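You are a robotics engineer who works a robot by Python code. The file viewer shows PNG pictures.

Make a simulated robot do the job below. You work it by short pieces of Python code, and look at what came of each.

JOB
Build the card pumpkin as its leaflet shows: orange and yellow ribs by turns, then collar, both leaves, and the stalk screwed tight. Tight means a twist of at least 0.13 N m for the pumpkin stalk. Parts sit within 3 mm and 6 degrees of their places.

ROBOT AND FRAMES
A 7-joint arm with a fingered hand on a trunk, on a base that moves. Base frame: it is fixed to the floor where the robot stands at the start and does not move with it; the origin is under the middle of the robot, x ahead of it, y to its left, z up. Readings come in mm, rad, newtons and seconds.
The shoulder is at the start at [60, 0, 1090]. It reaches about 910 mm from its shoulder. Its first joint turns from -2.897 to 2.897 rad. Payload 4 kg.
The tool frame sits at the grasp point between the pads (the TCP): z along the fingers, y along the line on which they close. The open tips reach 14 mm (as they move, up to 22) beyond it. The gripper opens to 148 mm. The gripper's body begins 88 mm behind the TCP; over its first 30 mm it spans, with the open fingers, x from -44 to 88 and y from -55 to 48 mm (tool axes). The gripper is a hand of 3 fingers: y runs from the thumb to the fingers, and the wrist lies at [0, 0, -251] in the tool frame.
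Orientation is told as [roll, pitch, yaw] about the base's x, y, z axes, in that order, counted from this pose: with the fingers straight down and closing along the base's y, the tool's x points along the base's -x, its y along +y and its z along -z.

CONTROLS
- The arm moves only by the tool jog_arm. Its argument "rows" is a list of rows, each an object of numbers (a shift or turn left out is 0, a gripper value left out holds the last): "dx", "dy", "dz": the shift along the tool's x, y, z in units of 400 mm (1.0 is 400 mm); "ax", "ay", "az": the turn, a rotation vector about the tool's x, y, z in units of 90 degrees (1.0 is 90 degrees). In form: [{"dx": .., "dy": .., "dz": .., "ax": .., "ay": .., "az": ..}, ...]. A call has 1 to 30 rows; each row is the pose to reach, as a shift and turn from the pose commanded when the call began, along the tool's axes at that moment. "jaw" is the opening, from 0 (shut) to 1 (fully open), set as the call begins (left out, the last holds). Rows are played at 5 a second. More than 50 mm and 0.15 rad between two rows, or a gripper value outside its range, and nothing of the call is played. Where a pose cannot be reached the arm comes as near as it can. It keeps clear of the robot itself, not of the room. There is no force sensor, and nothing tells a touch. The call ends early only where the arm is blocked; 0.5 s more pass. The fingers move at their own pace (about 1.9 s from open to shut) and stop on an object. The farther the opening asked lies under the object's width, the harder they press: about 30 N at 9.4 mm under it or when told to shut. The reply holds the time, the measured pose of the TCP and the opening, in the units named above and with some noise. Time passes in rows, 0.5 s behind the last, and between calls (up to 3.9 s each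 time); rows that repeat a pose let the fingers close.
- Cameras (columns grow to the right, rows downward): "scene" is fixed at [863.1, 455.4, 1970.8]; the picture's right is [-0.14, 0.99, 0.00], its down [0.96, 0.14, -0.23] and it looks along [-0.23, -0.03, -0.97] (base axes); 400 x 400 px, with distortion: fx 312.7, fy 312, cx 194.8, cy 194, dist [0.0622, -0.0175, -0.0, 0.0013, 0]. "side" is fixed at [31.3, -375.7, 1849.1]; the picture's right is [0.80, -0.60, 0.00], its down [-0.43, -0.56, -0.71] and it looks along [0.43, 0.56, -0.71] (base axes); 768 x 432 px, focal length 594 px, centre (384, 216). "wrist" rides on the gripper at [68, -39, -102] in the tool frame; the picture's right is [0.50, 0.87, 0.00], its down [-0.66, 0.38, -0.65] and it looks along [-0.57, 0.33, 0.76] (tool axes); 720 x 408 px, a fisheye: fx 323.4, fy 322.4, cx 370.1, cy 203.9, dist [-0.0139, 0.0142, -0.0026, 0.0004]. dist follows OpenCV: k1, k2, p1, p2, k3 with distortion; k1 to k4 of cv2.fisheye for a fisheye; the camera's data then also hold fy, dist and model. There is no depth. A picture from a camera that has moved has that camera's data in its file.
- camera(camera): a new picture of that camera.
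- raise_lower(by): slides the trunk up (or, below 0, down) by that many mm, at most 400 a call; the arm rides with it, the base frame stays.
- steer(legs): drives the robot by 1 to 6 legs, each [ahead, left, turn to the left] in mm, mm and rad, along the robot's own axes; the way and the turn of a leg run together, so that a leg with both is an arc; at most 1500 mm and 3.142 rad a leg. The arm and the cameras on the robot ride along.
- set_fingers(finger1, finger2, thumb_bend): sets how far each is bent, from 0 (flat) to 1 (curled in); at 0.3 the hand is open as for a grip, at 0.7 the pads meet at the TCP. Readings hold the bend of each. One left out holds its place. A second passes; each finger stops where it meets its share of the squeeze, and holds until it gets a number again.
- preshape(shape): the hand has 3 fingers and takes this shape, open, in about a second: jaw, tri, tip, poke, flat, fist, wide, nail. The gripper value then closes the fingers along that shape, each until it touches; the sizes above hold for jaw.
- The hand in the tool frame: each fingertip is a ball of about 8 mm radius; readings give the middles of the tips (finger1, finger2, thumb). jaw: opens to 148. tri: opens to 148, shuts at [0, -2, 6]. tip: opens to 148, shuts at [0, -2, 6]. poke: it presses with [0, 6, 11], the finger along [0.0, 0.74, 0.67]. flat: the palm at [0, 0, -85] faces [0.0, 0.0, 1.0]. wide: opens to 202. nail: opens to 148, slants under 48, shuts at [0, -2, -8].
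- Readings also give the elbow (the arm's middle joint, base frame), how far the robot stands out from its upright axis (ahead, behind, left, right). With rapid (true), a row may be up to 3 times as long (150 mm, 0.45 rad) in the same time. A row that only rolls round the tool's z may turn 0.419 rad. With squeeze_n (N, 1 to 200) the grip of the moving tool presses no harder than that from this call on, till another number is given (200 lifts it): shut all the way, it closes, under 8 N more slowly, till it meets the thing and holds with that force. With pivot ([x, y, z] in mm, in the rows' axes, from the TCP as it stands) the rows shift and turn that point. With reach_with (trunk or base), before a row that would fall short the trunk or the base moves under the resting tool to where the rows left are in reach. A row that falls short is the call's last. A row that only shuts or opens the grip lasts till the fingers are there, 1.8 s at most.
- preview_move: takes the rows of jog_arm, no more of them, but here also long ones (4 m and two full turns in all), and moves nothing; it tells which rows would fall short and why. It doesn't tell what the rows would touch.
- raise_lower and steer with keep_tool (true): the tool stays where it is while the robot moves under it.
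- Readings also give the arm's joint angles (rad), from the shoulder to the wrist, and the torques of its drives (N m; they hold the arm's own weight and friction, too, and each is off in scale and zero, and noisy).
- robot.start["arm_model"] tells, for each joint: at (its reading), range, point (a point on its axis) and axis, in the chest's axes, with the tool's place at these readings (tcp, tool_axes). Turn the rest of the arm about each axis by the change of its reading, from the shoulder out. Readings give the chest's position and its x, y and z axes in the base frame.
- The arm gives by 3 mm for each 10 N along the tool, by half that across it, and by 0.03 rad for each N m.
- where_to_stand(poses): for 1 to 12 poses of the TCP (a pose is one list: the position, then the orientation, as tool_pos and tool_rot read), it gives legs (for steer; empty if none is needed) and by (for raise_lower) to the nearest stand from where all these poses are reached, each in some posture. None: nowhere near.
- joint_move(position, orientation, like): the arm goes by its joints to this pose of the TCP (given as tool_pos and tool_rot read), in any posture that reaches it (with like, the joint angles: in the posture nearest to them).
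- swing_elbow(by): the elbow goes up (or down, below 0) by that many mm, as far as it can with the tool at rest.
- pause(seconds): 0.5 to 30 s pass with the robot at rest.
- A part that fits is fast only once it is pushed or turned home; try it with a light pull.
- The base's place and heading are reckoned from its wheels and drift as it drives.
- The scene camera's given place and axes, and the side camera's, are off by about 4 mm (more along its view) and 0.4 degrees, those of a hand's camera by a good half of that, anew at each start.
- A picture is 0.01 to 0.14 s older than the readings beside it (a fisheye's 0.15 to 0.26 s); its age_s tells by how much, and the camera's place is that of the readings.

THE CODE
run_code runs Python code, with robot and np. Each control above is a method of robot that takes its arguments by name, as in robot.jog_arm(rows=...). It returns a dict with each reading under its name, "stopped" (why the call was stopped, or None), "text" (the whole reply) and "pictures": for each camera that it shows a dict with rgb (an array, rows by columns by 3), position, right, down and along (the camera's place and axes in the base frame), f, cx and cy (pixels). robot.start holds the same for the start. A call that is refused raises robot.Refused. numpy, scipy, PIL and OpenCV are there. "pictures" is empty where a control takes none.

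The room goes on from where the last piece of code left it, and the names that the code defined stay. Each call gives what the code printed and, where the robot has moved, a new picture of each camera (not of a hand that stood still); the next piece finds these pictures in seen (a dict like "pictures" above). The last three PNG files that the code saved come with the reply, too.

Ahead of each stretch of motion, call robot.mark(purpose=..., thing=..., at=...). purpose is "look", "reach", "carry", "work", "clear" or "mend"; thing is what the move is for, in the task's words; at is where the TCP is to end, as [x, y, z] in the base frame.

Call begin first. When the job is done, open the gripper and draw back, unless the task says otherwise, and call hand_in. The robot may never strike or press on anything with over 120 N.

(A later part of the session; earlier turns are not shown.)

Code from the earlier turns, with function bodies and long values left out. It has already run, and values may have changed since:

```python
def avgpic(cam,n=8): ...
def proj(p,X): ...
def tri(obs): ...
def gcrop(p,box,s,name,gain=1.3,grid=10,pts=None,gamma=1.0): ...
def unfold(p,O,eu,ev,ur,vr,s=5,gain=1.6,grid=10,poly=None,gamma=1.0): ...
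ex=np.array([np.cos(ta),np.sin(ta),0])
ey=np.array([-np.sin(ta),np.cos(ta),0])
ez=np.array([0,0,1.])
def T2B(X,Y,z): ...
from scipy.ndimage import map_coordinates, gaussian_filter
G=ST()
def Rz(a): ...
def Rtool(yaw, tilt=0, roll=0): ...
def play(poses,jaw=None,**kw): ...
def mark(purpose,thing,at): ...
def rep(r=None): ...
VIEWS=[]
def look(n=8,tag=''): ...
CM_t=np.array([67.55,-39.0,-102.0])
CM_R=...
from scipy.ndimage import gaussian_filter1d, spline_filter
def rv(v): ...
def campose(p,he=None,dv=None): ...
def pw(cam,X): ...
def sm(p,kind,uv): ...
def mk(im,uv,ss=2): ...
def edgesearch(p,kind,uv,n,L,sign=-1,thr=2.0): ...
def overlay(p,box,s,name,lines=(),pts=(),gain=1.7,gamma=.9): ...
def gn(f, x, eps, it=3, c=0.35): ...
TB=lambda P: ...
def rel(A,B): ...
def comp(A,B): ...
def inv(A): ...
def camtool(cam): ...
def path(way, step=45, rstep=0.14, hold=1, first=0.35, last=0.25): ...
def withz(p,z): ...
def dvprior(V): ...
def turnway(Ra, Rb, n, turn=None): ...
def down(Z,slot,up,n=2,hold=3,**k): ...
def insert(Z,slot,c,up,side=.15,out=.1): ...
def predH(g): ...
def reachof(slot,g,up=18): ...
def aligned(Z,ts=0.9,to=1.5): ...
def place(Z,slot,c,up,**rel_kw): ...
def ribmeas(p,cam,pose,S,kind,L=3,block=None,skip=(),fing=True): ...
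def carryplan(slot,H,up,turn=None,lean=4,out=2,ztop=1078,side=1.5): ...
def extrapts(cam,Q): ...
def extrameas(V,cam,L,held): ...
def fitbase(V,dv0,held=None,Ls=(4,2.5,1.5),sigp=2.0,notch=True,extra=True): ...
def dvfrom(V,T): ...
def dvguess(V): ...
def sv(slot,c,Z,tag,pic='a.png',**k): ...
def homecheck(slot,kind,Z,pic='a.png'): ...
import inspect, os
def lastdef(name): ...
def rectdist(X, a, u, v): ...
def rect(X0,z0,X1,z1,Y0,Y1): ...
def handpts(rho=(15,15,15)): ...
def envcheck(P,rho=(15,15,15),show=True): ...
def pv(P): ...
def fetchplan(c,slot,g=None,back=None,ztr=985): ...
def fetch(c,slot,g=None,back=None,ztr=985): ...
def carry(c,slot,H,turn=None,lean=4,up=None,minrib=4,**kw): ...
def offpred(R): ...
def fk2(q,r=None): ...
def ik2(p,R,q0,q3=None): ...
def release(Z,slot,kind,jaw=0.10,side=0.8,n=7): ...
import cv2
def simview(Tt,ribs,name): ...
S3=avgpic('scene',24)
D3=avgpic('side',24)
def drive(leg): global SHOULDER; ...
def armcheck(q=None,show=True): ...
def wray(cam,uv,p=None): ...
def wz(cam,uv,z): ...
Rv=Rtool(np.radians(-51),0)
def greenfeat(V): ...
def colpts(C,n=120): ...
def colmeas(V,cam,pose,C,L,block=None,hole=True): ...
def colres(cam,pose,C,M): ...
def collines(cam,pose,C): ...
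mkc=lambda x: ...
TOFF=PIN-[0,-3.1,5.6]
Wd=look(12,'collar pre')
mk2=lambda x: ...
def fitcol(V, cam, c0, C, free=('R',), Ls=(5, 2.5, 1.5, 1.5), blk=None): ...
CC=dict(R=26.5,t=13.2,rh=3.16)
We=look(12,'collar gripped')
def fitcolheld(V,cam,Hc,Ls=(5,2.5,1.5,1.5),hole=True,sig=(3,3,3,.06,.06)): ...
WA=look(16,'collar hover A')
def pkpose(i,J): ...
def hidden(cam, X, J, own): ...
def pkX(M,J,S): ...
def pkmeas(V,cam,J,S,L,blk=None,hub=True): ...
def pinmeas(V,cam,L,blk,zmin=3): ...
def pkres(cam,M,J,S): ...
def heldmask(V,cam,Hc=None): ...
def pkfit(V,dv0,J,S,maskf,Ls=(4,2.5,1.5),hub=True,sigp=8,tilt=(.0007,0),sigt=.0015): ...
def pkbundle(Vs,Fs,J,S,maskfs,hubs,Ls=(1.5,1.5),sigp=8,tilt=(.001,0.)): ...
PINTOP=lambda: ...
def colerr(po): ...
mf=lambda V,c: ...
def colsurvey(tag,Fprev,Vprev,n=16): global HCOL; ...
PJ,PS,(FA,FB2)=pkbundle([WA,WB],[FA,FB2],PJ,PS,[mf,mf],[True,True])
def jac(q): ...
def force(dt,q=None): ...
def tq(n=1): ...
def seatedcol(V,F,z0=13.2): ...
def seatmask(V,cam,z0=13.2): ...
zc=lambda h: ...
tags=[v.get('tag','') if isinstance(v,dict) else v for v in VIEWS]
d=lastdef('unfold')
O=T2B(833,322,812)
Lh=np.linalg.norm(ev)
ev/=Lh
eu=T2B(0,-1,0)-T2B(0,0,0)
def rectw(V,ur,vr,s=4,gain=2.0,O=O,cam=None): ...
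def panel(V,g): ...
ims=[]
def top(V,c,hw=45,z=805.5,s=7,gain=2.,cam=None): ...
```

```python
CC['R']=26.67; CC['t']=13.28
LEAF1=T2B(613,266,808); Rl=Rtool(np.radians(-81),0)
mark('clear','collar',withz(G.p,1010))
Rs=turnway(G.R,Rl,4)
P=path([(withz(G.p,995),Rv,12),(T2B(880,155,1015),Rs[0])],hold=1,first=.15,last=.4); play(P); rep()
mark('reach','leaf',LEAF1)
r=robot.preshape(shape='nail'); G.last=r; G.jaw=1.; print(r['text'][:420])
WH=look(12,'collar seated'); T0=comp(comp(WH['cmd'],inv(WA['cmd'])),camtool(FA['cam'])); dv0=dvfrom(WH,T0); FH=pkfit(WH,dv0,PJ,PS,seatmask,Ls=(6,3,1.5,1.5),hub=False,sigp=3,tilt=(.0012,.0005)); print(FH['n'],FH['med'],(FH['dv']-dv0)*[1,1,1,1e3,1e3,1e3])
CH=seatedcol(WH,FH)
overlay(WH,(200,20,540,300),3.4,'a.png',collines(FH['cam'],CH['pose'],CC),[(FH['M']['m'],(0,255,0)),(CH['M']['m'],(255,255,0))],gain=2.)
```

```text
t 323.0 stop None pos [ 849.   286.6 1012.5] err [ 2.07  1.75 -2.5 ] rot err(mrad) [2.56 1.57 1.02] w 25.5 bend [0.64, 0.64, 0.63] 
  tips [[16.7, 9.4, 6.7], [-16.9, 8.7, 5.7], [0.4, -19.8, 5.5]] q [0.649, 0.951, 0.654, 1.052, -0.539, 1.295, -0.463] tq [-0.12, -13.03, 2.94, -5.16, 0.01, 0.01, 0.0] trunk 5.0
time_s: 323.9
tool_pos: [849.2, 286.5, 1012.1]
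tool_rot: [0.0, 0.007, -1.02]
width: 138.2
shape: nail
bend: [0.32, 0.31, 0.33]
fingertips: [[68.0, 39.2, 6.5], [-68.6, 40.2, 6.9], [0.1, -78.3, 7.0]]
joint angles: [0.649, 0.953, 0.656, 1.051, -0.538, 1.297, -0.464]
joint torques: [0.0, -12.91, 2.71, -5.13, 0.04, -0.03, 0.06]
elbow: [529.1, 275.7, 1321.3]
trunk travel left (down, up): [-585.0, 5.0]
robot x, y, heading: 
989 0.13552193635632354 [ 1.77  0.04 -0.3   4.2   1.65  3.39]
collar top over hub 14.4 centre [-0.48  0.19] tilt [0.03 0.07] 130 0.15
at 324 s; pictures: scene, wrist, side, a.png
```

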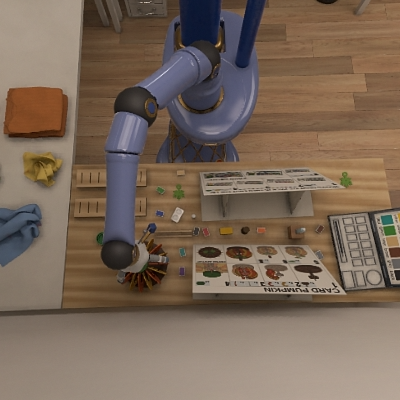

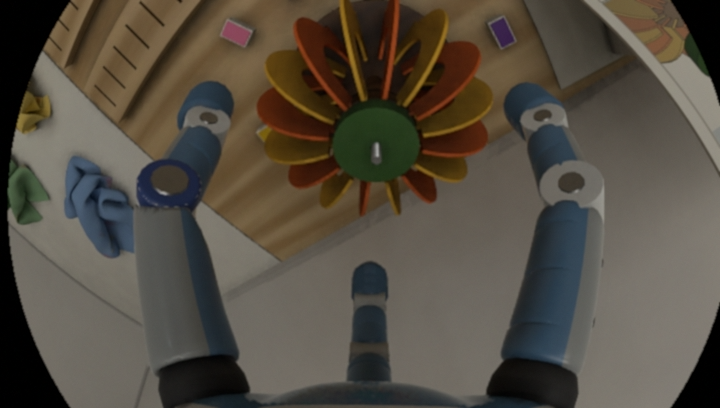

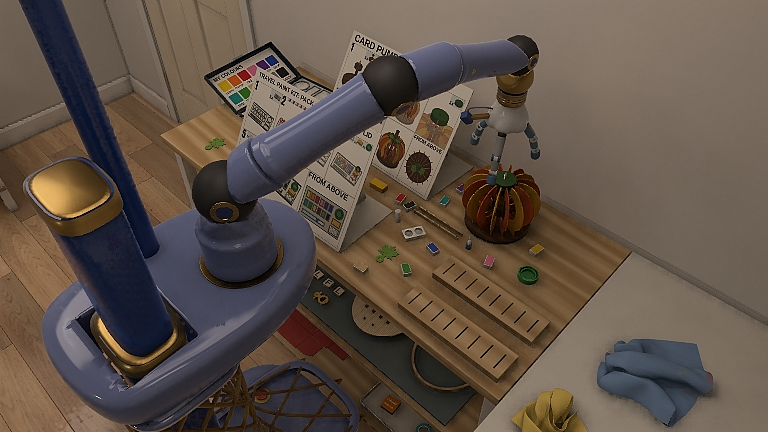

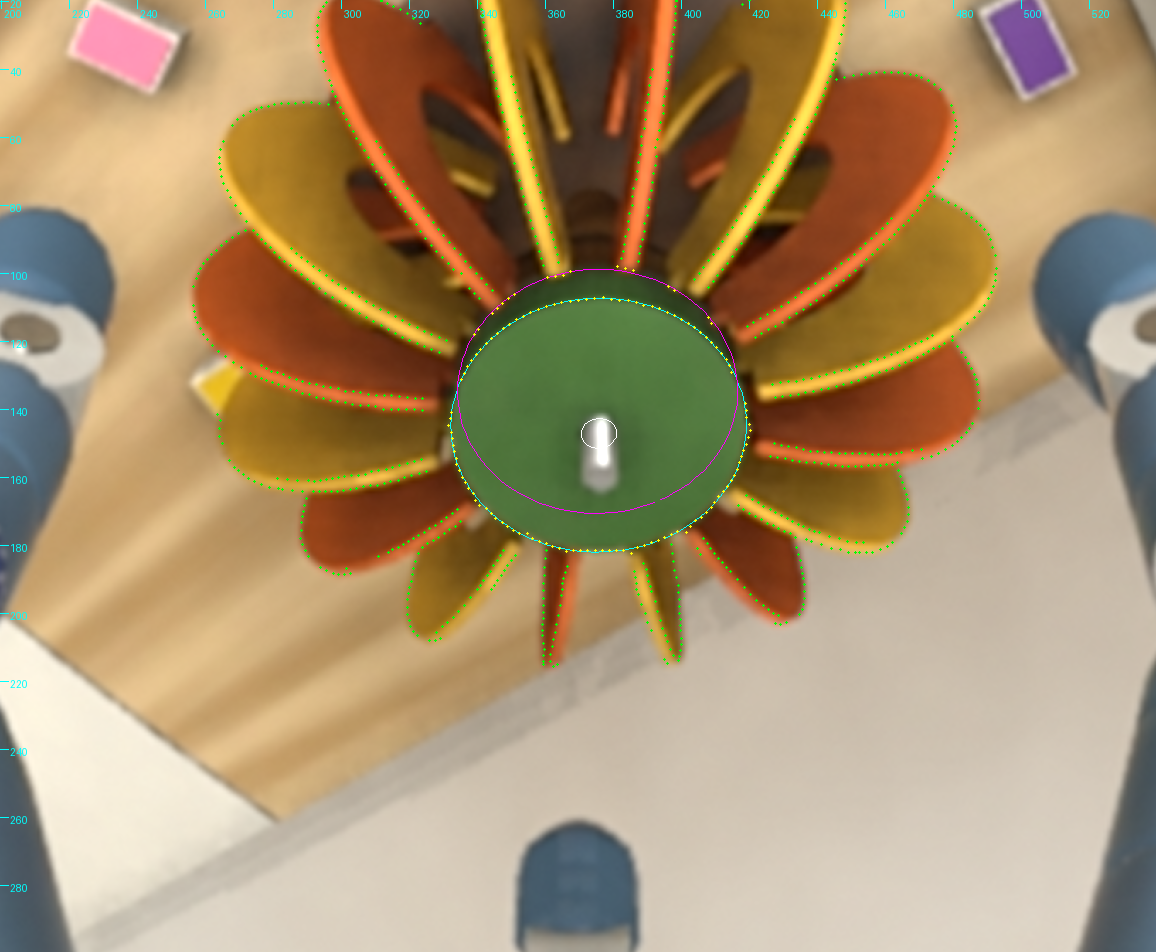

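```python
way=[(T2B(640,255,950),Rl,70),(T2B(613,266,852),Rl)]
P=path(way,hold=3,first=.3,last=.2); envcheck(P[:4],(80,80,80)); envcheck(P[4:],(30,30,30)); t=pv(P); print(len(P),t); assert t.startswith('every')
mark('reach','leaf',LEAF1); r=play(P,jaw=0.21,squeeze_n=30); rep(); print(r['text'][:330])
WL=look(16,'leaf1 pre'); gcrop(WL,(260,60,480,260),5,'a.png',gain=1.8)
D6=avgpic('side',12); gcrop(D6,(355,195,425,275),11,'b.png',gain=1.7)
```

```text
room {'pumpkin leaflet': 89, 'paint leaflet': 69, 'wall': 96}
room {'pumpkin leaflet': 128, 'paint leaflet': 29, 'wall': 165}
14 every row is in reach
fingertips at the last pose, as now bent (base frame): [[596.0, 432.0, 844.0], [619.0, 294.0, 844.0], [488.0, 344.0, 843.0]]
t 327.0 stop None pos [566.6 355.9 852.4] err [0.27 1.23 0.4 ] rot err(mrad) [1.82 1.3  2.72] w 30.6 bend [0.66, 0.66, 0.55] 
  tips [[20.0, 11.4, -7.8], [-20.4, 11.9, -7.3], [-0.1, -23.0, -7.5]] q [0.572, 0.593, 0.314, 2.388, -0.757, 0.251, 0.428] tq [-0.35, -8.15, 0.9, -2.02, 0.1, 0.02, 0.06] trunk 5.0
time_s: 327.0
tool_pos: [566.6, 355.9, 852.4]
tool_rot: [-0.001, 0.002, -1.411]
width: 30.6
shape: nail
bend: [0.66, 0.66, 0.55]
fingertips: [[20.0, 11.4, -7.8], [-20.4, 11.9, -7.3], [-0.1, -23.0, -7.5]]
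joint angles: [0.572, 0.593, 0.314, 2.388, -0.757, 0.251, 0.428]
joint torques: [-0.35, -8.15, 0.9, -2.02, 0.1, 0.02, 0.06]
el
at 327 s; pictures: scene, wrist, side, a.png, b.png
```

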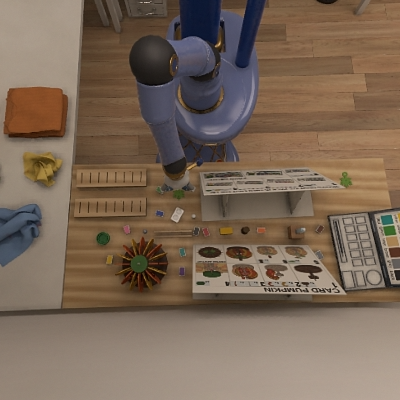

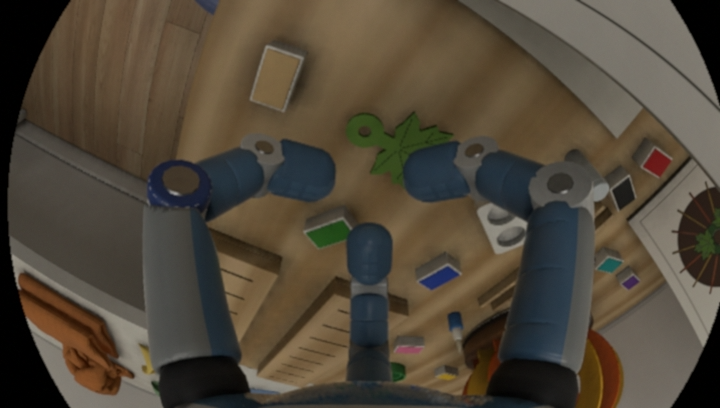

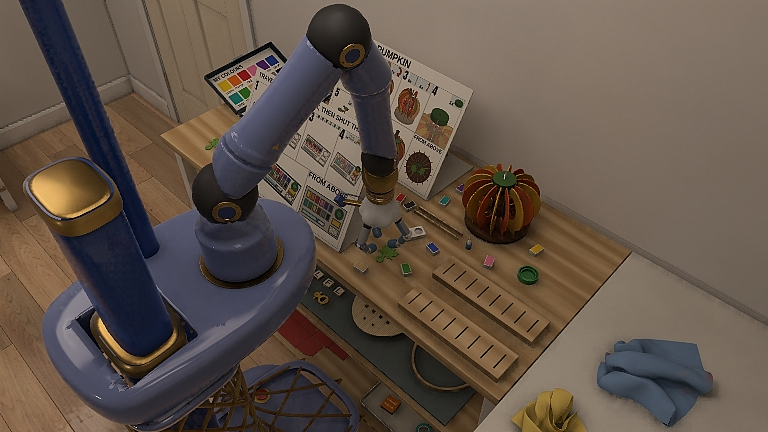

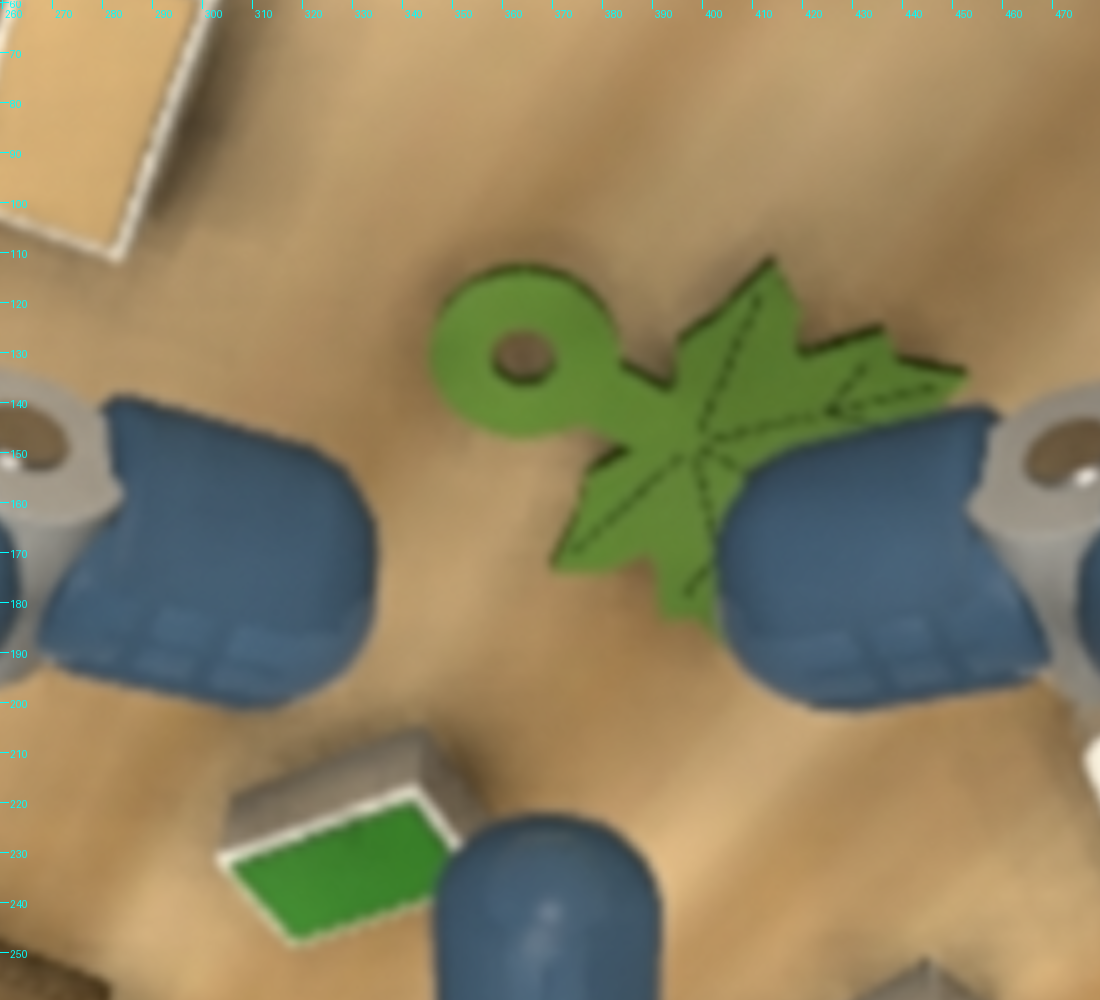

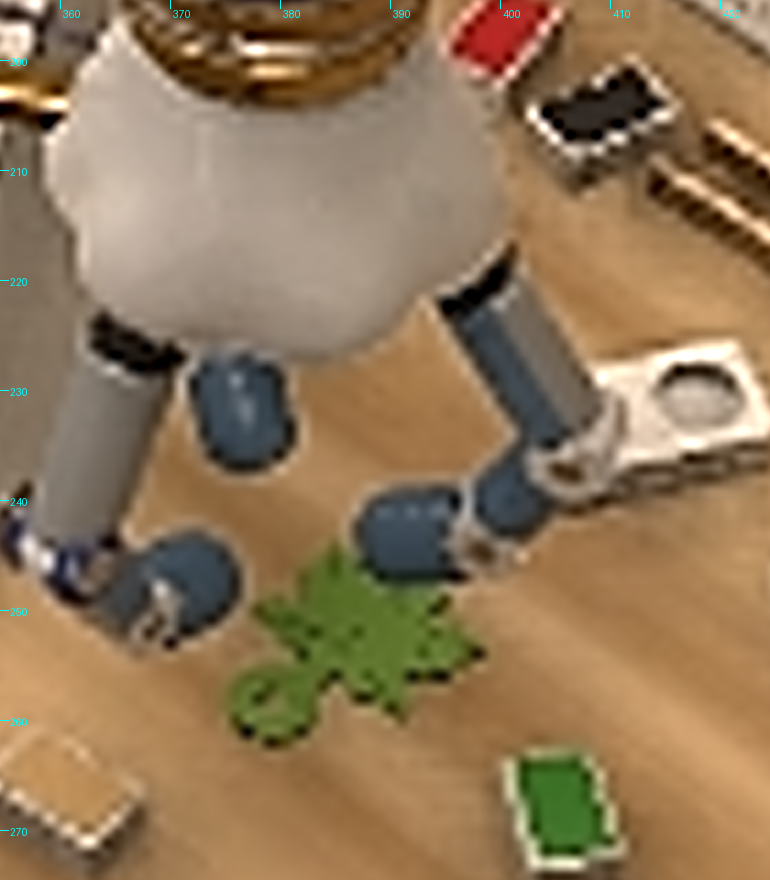

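```python
cam=campose(WL,dv=dvprior(WL)); ZL=806.3
c=wz(cam,(363.6,130.6),ZL)[0]; tipv=wz(cam,(399,148.5),ZL)[0]; print(TB(c),np.degrees(np.arctan2(*(tipv-c)[[1,0]])),dvprior(WL))
im=top(WL,c+20*ex,hw=40,z=ZL,s=12,gain=1.8,cam=cam); im=np.ascontiguousarray(im)
for k in range(-40,41,10):
    cv2.line(im,(0,(k+40)*12),(12,(k+40)*12),(0,255,255),1); cv2.putText(im,str(20-k),(14,(k+40)*12+4),0,.45,(0,255,255),1)
    cv2.line(im,((k+40)*12,0),((k+40)*12,12),(0,255,255),1); cv2.putText(im,str(-k),((k+40)*12-8,26),0,.45,(0,255,255),1)
cv2.imwrite('a.png',im[...,::-1])
cam2=campose(We,dv=dvprior(We)); cv2.imwrite('b.png',top(We,T2B(598,905,0),hw=40,z=804.6,s=10,gain=1.7,cam=cam2)[...,::-1])
```

```text
[[608.88 268.02 806.3 ]] 9.469531474245729 [ 0.08 -1.48  0.68  0.    0.    0.  ]
at 327 s; pictures: a.png, b.png
```

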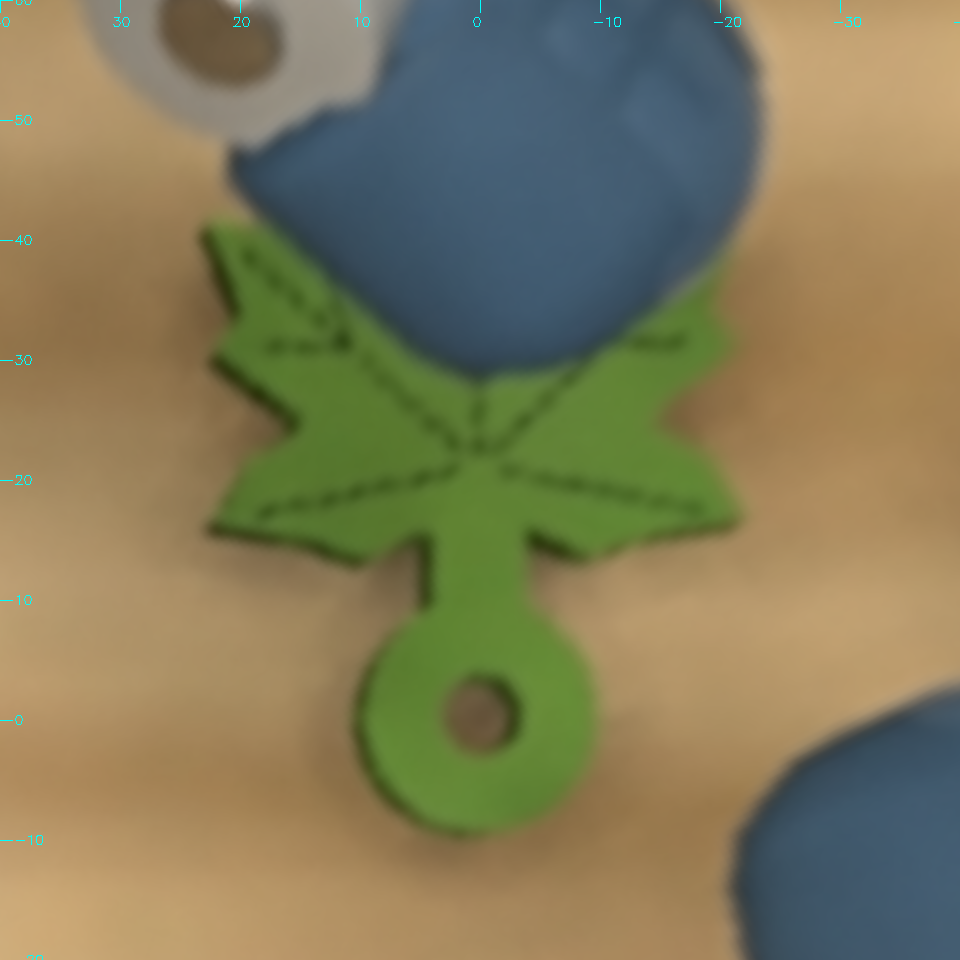

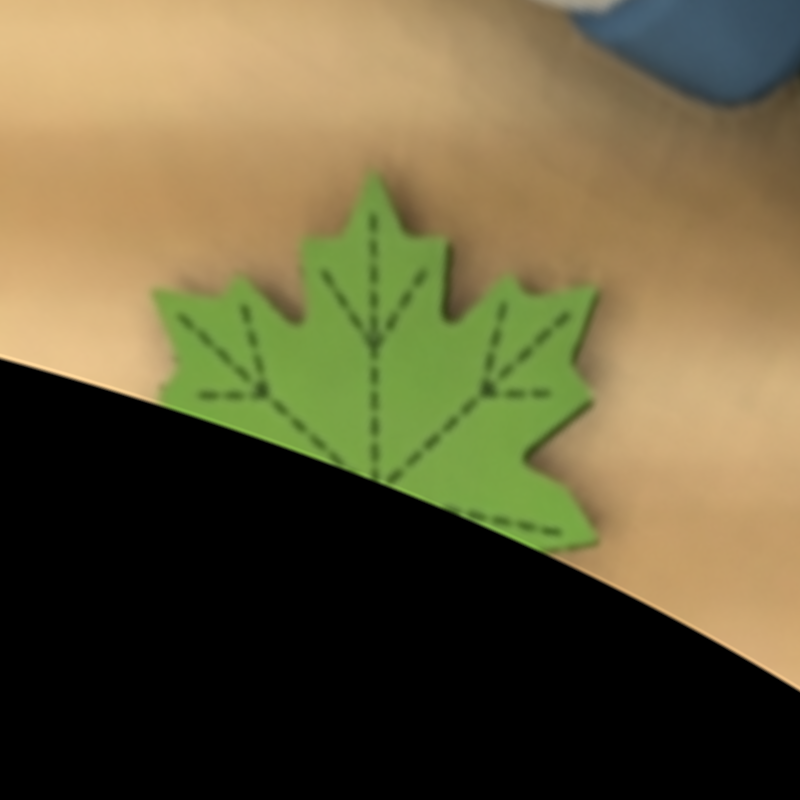

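```python
src='''
LF=dict(R=9.7,rh=3.35,t=2.2,half=np.array([(8.9,3.9),(15.3,3.9),(13.0,9.2),(14.7,14),(16.0,22.3),(20.9,19.3),(24.3,15.0),(29.8,21.7),(34,19.8),(41,22.2),(40.3,15.8),(42.3,13.4),(37.7,7.4),(46,7.2),(46.2,3.2),(52.7,0)]))
def leafpts(S=None):
    S=S or LF; h=S['half']; poly=np.vstack([h*[1,-1],h[-2::-1]]); P=[];N=[];K=[]
    for a,b in zip(poly[:-1],poly[1:]):
        l=np.linalg.norm(b-a); t=(b-a)/l
        for s in np.linspace(1.1,l-1.1,max(2,int(l/.9)-1)): P.append(a+s*t); N.append([t[1],-t[0]]); K.append('body')
    for q in np.radians(np.linspace(32,328,46)): e=np.array([np.cos(q),np.sin(q)]); P.append(S['R']*e); N.append(e); K.append('ring')
    for q in np.radians(np.arange(0,360,15)): e=np.array([np.cos(q),np.sin(q)]); P.append(S['rh']*e); N.append(-e); K.append('hole')
    z=np.zeros((len(P),1)); return np.c_[np.array(P),z],np.c_[np.array(N),z],np.array(K)
def leafline(S=None):
    S=S or LF; h=S['half']; q=np.radians(np.linspace(24,336,40)); P=np.vstack([h*[1,-1],h[-2::-1],S['R']*np.c_[np.cos(q),np.sin(q)]]); q=np.linspace(0,2*np.pi,30)
    return np.c_[P,0*P[:,0]],np.c_[S['rh']*np.cos(q),S['rh']*np.sin(q),0*q]
def bluemask(V):
    if 'blue' not in V:
        I=gaussian_filter(V['f32'].astype(float),(.6,.6,0)); m=((I[...,2]>.86*I[...,0])&(I[...,2]>.8*I[...,1])).astype(np.uint8)*255
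        V['blue']=cv2.resize(cv2.dilate(m,np.ones((3,3),np.uint8)),None,fx=2,fy=2,interpolation=cv2.INTER_NEAREST)
    return V['blue']
def leafmeas(V,cam,pose,L,S=None):
    greenfeat(V); S=S or LF; P,N,K=leafpts(S); X=pose[0]+P@pose[1].T; N=N@pose[1].T; T=np.cross(pose[1][:,2],N)
    if 'FLG' not in V:
        I=V['f32'].astype(float); Y=I@[.299,.587,.114]; J=I+(gaussian_filter(Y,1.1)-Y)[...,None]; V['FLG']=J[...,1]-.5*J[...,0]-.9*J[...,2]; V['FLGs']=spline_filter(V['FLG'],3)
    uv=pw(cam,X); tg=pw(cam,X+.2*T)-uv; tg/=np.linalg.norm(tg,axis=1,keepdims=True); n=np.c_[tg[:,1],-tg[:,0]]; n*=np.sign((n*(pw(cam,X+.2*N)-uv)).sum(1))[:,None]
    gap=((pw(cam,X-S['t']*pose[1][:,2])-uv)*n).sum(1)
    d,g,b,fi,fo=edgesearch(V,'LG',uv,n,L,-1,1.); m=uv+d[:,None]*n; ok=g&(fo<.62*fi)&((gap<.3)|(L>2.6))
    if L<2.6:
        d2,g2,b2,_,_=edgesearch(V,'l',m,n,1.2,0,2.5); m2=m+d2[:,None]*n; a,b_,c,e=[sm(V,'l',m2+j*n) for j in(-3,-1.75,1.75,3)]; st=c-b_
        lum=g2&(np.abs(st)>7)&(np.abs(e-c)<.35*np.abs(st))&(np.abs(b_-a)<.35*np.abs(st)); m=np.where(lum[:,None],m2,m)
        s=gap>1.5; d,g,b,fi,fo=edgesearch(V,'l',uv,n,L,-1,2.); m=np.where(s[:,None],uv+d[:,None]*n,m); ok=np.where(s,g&(sm(V,'G',m-2*n)>2),ok)
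    ok&=(uv[:,1]>4)&(uv[:,1]<404); B=bluemask(V)
    for j in(-2,0,2.5): ok&=mk(B,m+j*n)==0
    return dict(i=np.nonzero(ok)[0],m=m[ok],n=n[ok],name=K[ok],P=P[ok],gap=gap[ok])
def leafres(cam,pose,M): return ((pw(cam,pose[0]+M['P']@pose[1].T)-M['m'])*M['n']).sum(1)
def leaffit(V,cam,p0,Ls=(4,2.5,1.5,1.5),sig=(3,3,3,.08,.08,.1)):
    x=np.zeros(6); f=lambda x:(p0[0]+x[:3],rv(x[3:])@p0[1])
    for L in Ls:
        M=leafmeas(V,cam,f(x),L); x,Cv=gn(lambda x:(leafres(cam,f(x),M),x/np.array(sig)),x,1e-4,3,c=.35 if L<2.6 else 1.5)
    po=f(x); d=leafres(cam,po,M); return dict(pose=po,H=rel(camtool(cam),po),M=M,d=d,n=len(d),med=np.median(np.abs(d)),sd=np.sqrt(np.diag(Cv)))
def leaflines(cam,po,c=(0,255,255)): return [(pw(cam,po[0]+Q@po[1].T),c) for Q in leafline()]
def lyaw(po): return np.arctan2(po[1][1,0],po[1][0,0])
'''
open('lib39.py','w').write(src); exec(src)
cam=campose(WL,dv=dvprior(WL)); FL=leaffit(WL,cam,(c,Rz(np.radians(9.2))),sig=(3,3,.01,.001,.001,.1)); print(FL['pose'][0],np.degrees(lyaw(FL['pose'])),FL['n'],FL['med'])
for k in('ring','hole','body'):
    for nm,s2 in(('lit',FL['M']['gap']<.3),('side',FL['M']['gap']>1.5)): s=(FL['M']['name']==k)&s2; print(k,nm,s.sum(),np.median(FL['d'][s]).round(2) if s.any() else '')
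overlay(WL,(335,100,465,200),8,'a.png',leaflines(cam,FL['pose']),[(FL['M']['m'],(255,255,0))])
T=camtool(cam); off=T[0]+T[1]@TOFF-WL['cmd'][0]; print(off)
```

```text
[562.55 356.02 806.3 ] 9.103837352586236 127 0.15791105018037077
ring lit 23 -0.01
ring side 11 0.04
hole lit 13 -0.15
hole side 6 -0.06
body lit 36 0.19
body side 38 0.06
[-1.11  2.4   0.99]
at 327 s; pictures: a.png
```

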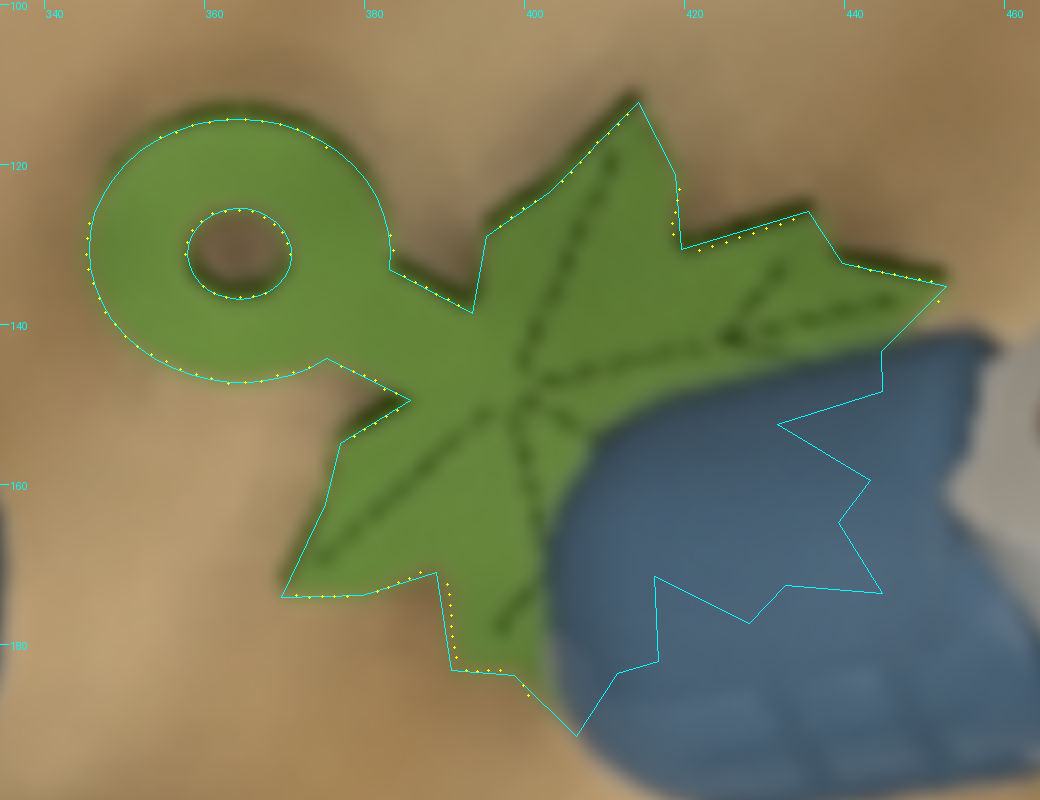

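```python
src='''
def fitballs(V,rad=8.,pic=None):
    if 'FB' not in V:
        I=V['f32'].astype(float); Y=I@[.299,.587,.114]; J=I+(gaussian_filter(Y,1.1)-Y)[...,None]; V['FB']=J[...,2]-.8*np.maximum(J[...,0],J[...,1]*.9); V['FBs']=spline_filter(V['FB'],3)
    cam=(CM_t,CM_R); tips=np.array(V['r']['fingertips'],float); out=[]; pts=[]
    for t in tips:
        x=t+TOFF; e=np.r_[-t[:2]/np.linalg.norm(t[:2])*.87,.5]
        def circ(x):
            v=x-cam[0]; D=np.linalg.norm(v); v/=D; a=e-(e@v)*v; a/=np.linalg.norm(a); b=np.cross(v,a); q=np.radians(np.linspace(-95,95,31)); N=np.outer(np.cos(q),a)+np.outer(np.sin(q),b)
            return x-v*rad**2/D+N*rad*np.sqrt(1-(rad/D)**2),N
        for L in(6,3,1.5):
            X,N=circ(x); uv=pw(cam,X); n=pw(cam,X+.2*N)-uv; n/=np.linalg.norm(n,axis=1,keepdims=True); d,g,b,fi,fo=edgesearch(V,'B',uv,n,L,-1,1.); m=uv+d[:,None]*n
            x,Cv=gn(lambda x:(((pw(cam,circ(x)[0])-m)*n).sum(1)[g],np.array([(x[2]-t[2]-TOFF[2])/.3])),x,1e-4,3)
        out.append(x); pts.append(m[g]); pts.append(pw(cam,circ(x)[0]))
    if pic: overlay(V,(270,110,470,280),5,pic,[(p,(0,255,255)) for p in pts[1::2]],[(p,(255,255,0)) for p in pts[::2]])
    return np.array(out),tips
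'''
open('lib40.py','w').write(src); exec(src)
B,tips=fitballs(WL,pic='a.png'); print(B,B-tips,(B-tips).mean(0),B.mean(0))
B,tips=fitballs(Wd); print(B-tips,(B-tips).mean(0),B.mean(0))
```

```text
[[ 17.66  12.59  -8.32]
 [-20.98  12.29  -7.85]
 [ -2.7  -22.45  -8.02]] [[-2.34  1.19 -0.52]
 [-0.58  0.39 -0.55]
 [-2.6   0.55 -0.52]] [-1.84  0.71 -0.53] [-2.01  0.81 -8.06]
[[-3.11  1.88 -0.52]
 [-2.2   1.41 -0.51]
 [-1.5   0.95 -0.52]] [-2.27  1.41 -0.52] [-2.33  1.01  5.65]
at 327 s; pictures: a.png
```

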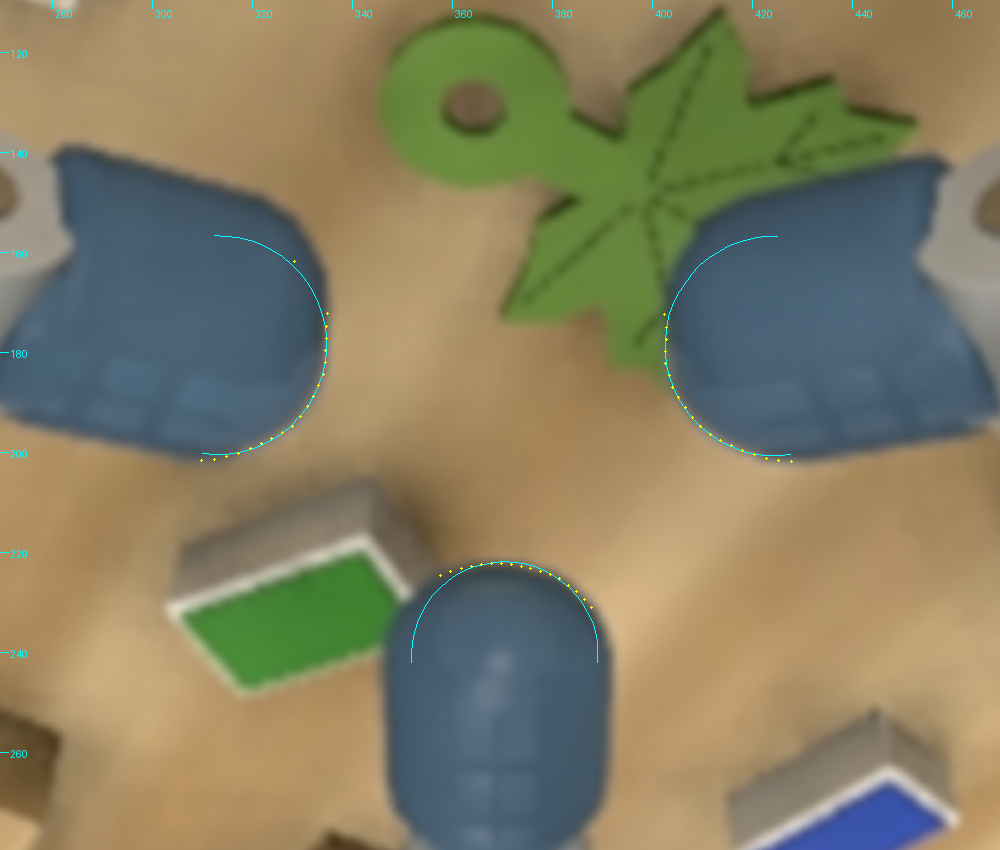

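```python
TOFF=np.array([-2.1,.9,-.5]); T=camtool(cam); off=T[0]+T[1]@TOFF-WL['cmd'][0]
po=FL['pose']; tg=po[0]-1.2*po[1][:,0]-off; mark('reach','leaf',withz(tg,806))
r=play(path([(withz(tg,813),Rl)],hold=3,first=.3,last=.15),jaw=0.175); rep(); TQ0=np.array(r['joint torques'])
WM=look(16,'leaf1 low'); cam=campose(WM,dv=dvprior(WM)); FM=leaffit(WM,cam,po,sig=(3,3,3,.001,.001,.1)); print(FM['pose'][0],np.degrees(lyaw(FM['pose'])),FM['n'],FM['med'],'in tool',FM['H'][0]-TOFF,FM['sd'])
overlay(WM,(290,110,490,270),5,'a.png',leaflines(cam,FM['pose']),[(FM['M']['m'],(255,255,0))])
```

```text
t 328.3 stop None pos [560.7 355.4 812.1] err [-1.17  1.36 -0.9 ] rot err(mrad) [1.82 1.3  2.72] w 25.4 bend [0.68, 0.69, 0.56] 
  tips [[18.0, 10.2, -7.9], [-18.1, 10.8, -9.8], [-0.3, -21.4, -8.2]] q [0.396, 0.703, 0.112, 2.377, -0.833, 0.096, 0.515] tq [-0.54, -8.84, 0.24, -0.99, 0.05, 0.01, 0.08] trunk 5.0
[562.09 357.2  805.86] 9.4119761540047 142 0.24637950895693278 in tool [1.26 2.27 7.29] [0.12 0.13 0.21 0.   0.   0.  ]
at 328 s; pictures: scene, wrist, side, a.png
```

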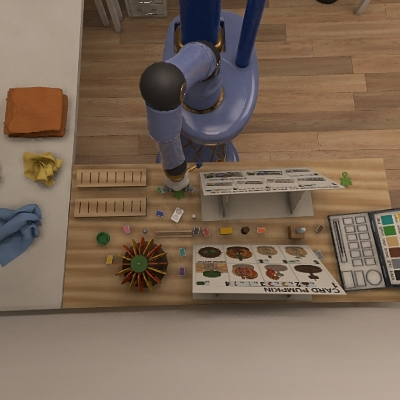

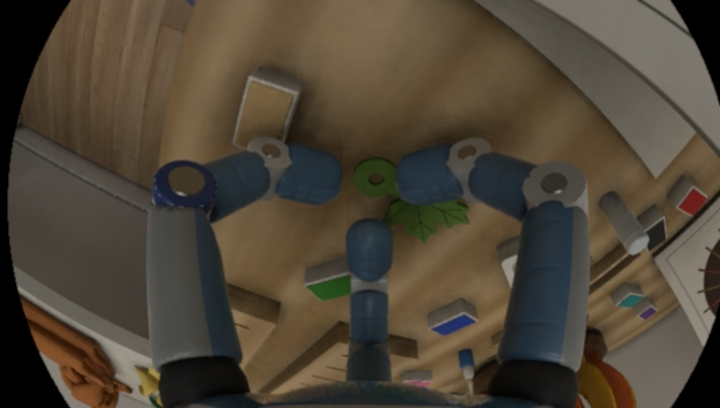

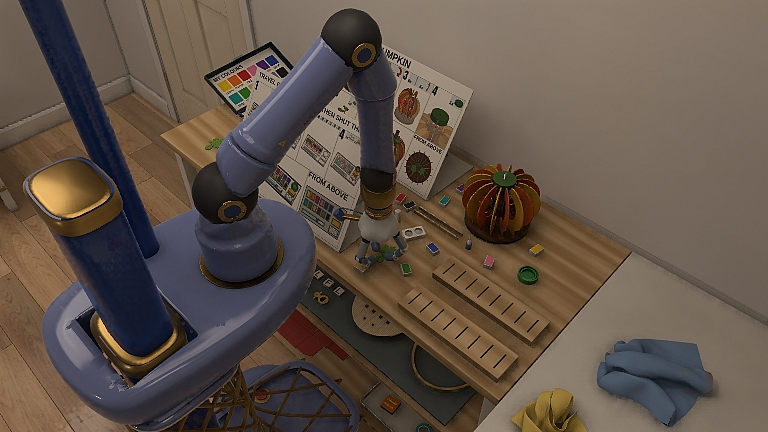

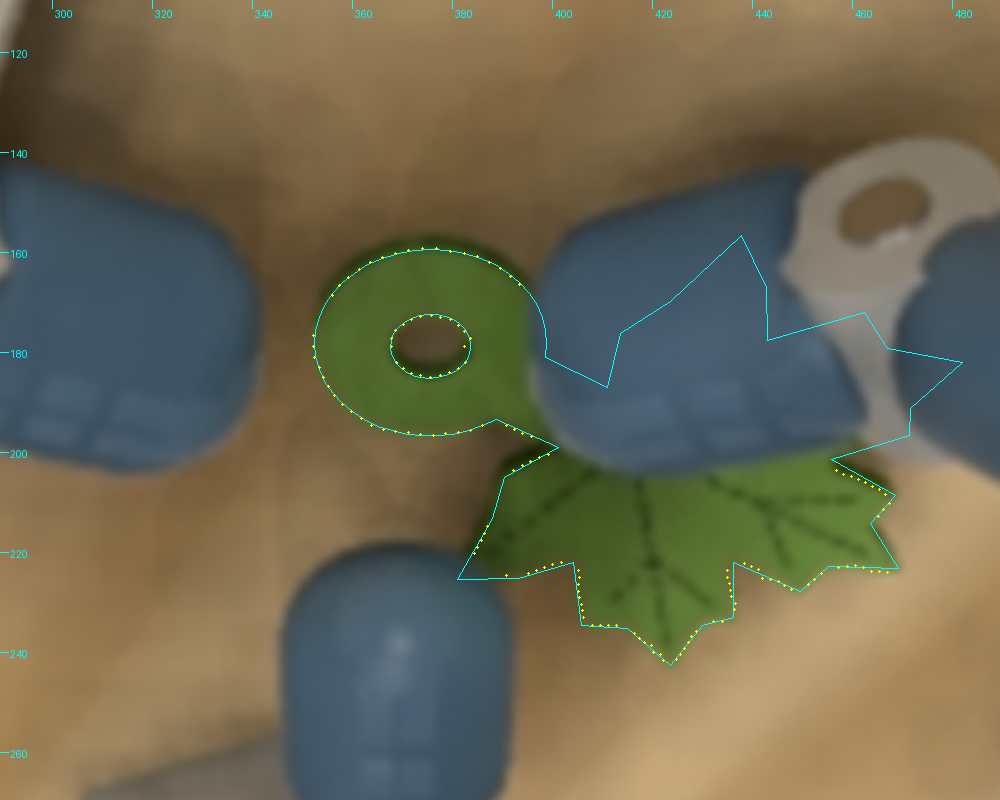

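```python
ims=[gcrop(V,b,7,None,gain=2.) for V,b in((WL,(240,35,315,120)),(WM,(225,60,310,160)))]
from PIL import Image
W_=sum(i.width for i in ims); im=Image.new('RGB',(W_,max(i.height for i in ims))); im.paste(ims[0],(0,0)); im.paste(ims[1],(ims[0].width,0)); im.save('a.png')
def tri2(obs):
    A=np.zeros((3,3)); b=np.zeros(3)
    for cam,uv in obs: d=wray(cam,uv)[0]; Q=np.eye(3)-np.outer(d,d); A+=Q; b+=Q@cam[0]
    return np.linalg.solve(A,b)
cL=campose(WL,dv=dvprior(WL)); cM=campose(WM,dv=dvprior(WM))
for a,b in(((303,58),(298.5,93.5)),((265.5,44),(248,78))): X=tri2([(cL,a),(cM,b)]); print(TB(X),rel(camtool(cM),(X,np.eye(3)))[0]-TOFF)
print(rel(camtool(cM),(wz(cL,(283,111),814)[0],np.eye(3)))[0]-TOFF)
```

```text
[[564.99 288.42 806.8 ]] [ 20.97 -41.75   6.57]
[[546.95 289.18 813.95]] [ 21.89 -59.81  -0.49]
[ -5.5  -39.39  -0.66]
at 328 s; pictures: a.png
```

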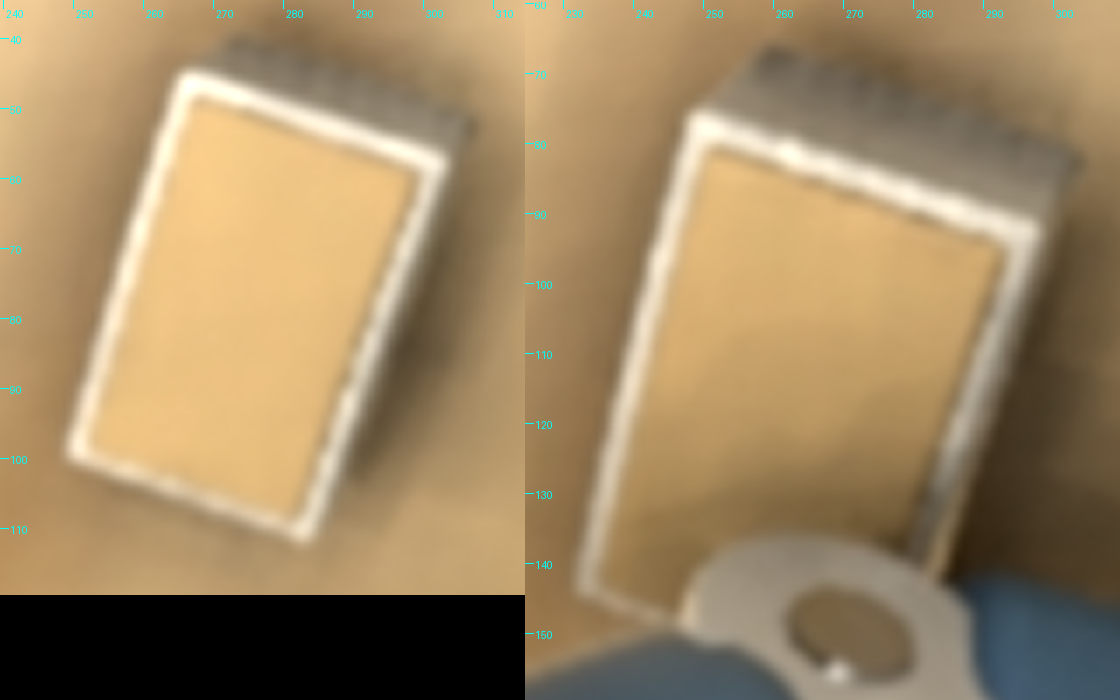

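```python
d=wray((CM_t,CM_R),(270,152))[0]
for xs in(9,10,11): print(xs,CM_t+d*((xs+TOFF[0]-CM_t[0])/d[0])-TOFF)
d=wray((CM_t,CM_R),(186,180))[0]; print('middle joint',CM_t+d*((11+TOFF[0]-CM_t[0])/d[0])-TOFF)
D6=avgpic('side',16); gcrop(D6,(345,225,415,285),13,'b.png',gain=1.7); gcrop(WM,(235,115,355,225),8,'a.png',gain=2.)
```

```text
9 [  9.   -41.49 -16.57]
10 [ 10.   -41.46 -17.97]
11 [ 11.   -41.43 -19.37]
middle joint [ 11.   -58.32 -44.47]
at 328 s; pictures: b.png, a.png
```

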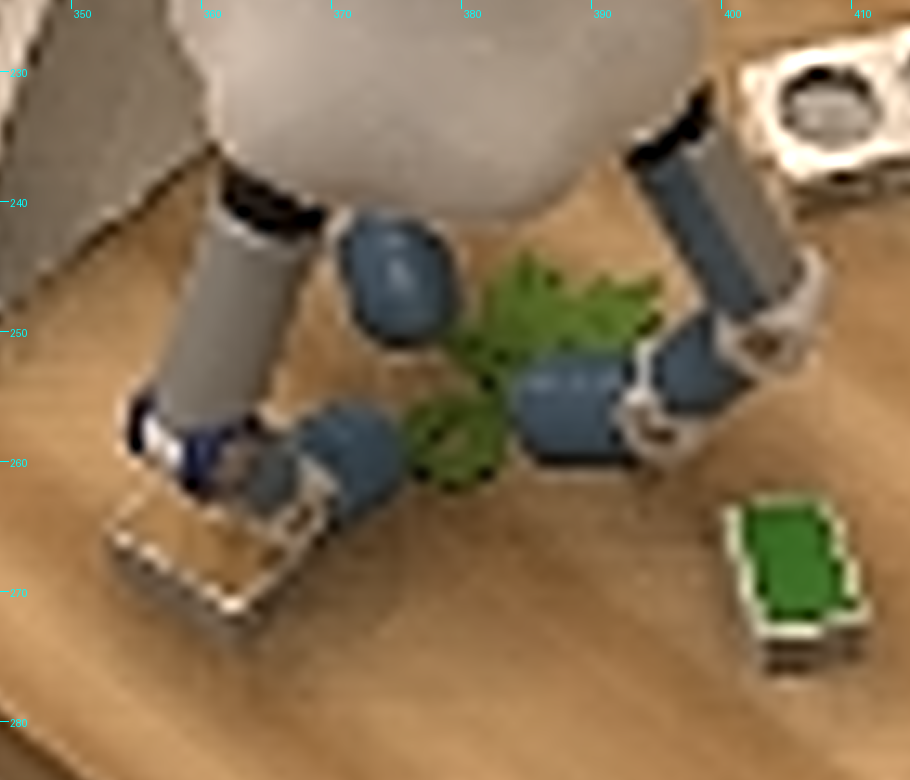

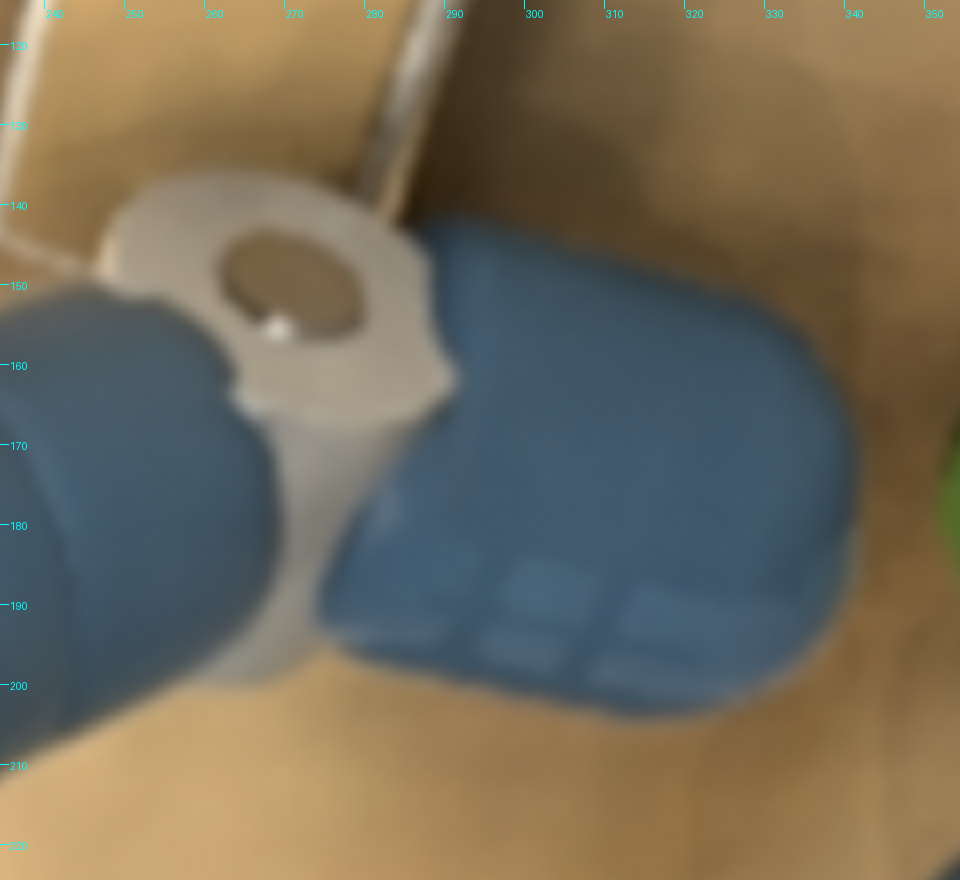

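```python
q=G.p+Rl@np.array([1.26,.9,0]); mark('reach','leaf',q-8*ez)
r=play([(q-z*ez,Rl) for z in(1.5,4,6,7.5,7.5,7.5,7.5)]); rep(); print(force(np.array(r['joint torques'])-TQ0))
WN=look(12,'leaf1 touch'); cam=campose(WN,dv=dvprior(WN)); FN=leaffit(WN,cam,FM['pose'],sig=(3,3,3,.001,.001,.1)); print(FN['pose'][0],np.degrees(lyaw(FN['pose'])),FN['n'],FN['med'],'in tool',FN['H'][0]-TOFF)
overlay(WN,(290,110,490,270),5,'a.png',leaflines(cam,FN['pose']),[(FN['M']['m'],(255,255,0))])
```

```text
t 329.8 stop None pos [563.1 357.  806.8] err [0.54 1.58 1.3 ] rot err(mrad) [-1.75 10.86  4.72] w 25.2 bend [0.68, 0.69, 0.56] 
  tips [[18.0, 10.2, -7.9], [-18.1, 10.8, -9.8], [-0.5, -20.2, -8.8]] q [0.394, 0.726, 0.12, 2.354, -0.827, 0.113, 0.517] tq [0.04, -6.78, 0.58, -0.62, 0.14, -0.37, 0.06] trunk 5.0
(array([-0.79, -0.56,  7.82]), array([ 0.78, -0.09,  0.2 ,  0.34,  0.09, -0.12, -0.02]))
[562.14 357.03 804.76] 9.536265851788123 143 0.1661370899484868 in tool [-0.21 -0.29  2.48]
at 330 s; pictures: scene, wrist, side, a.png
```

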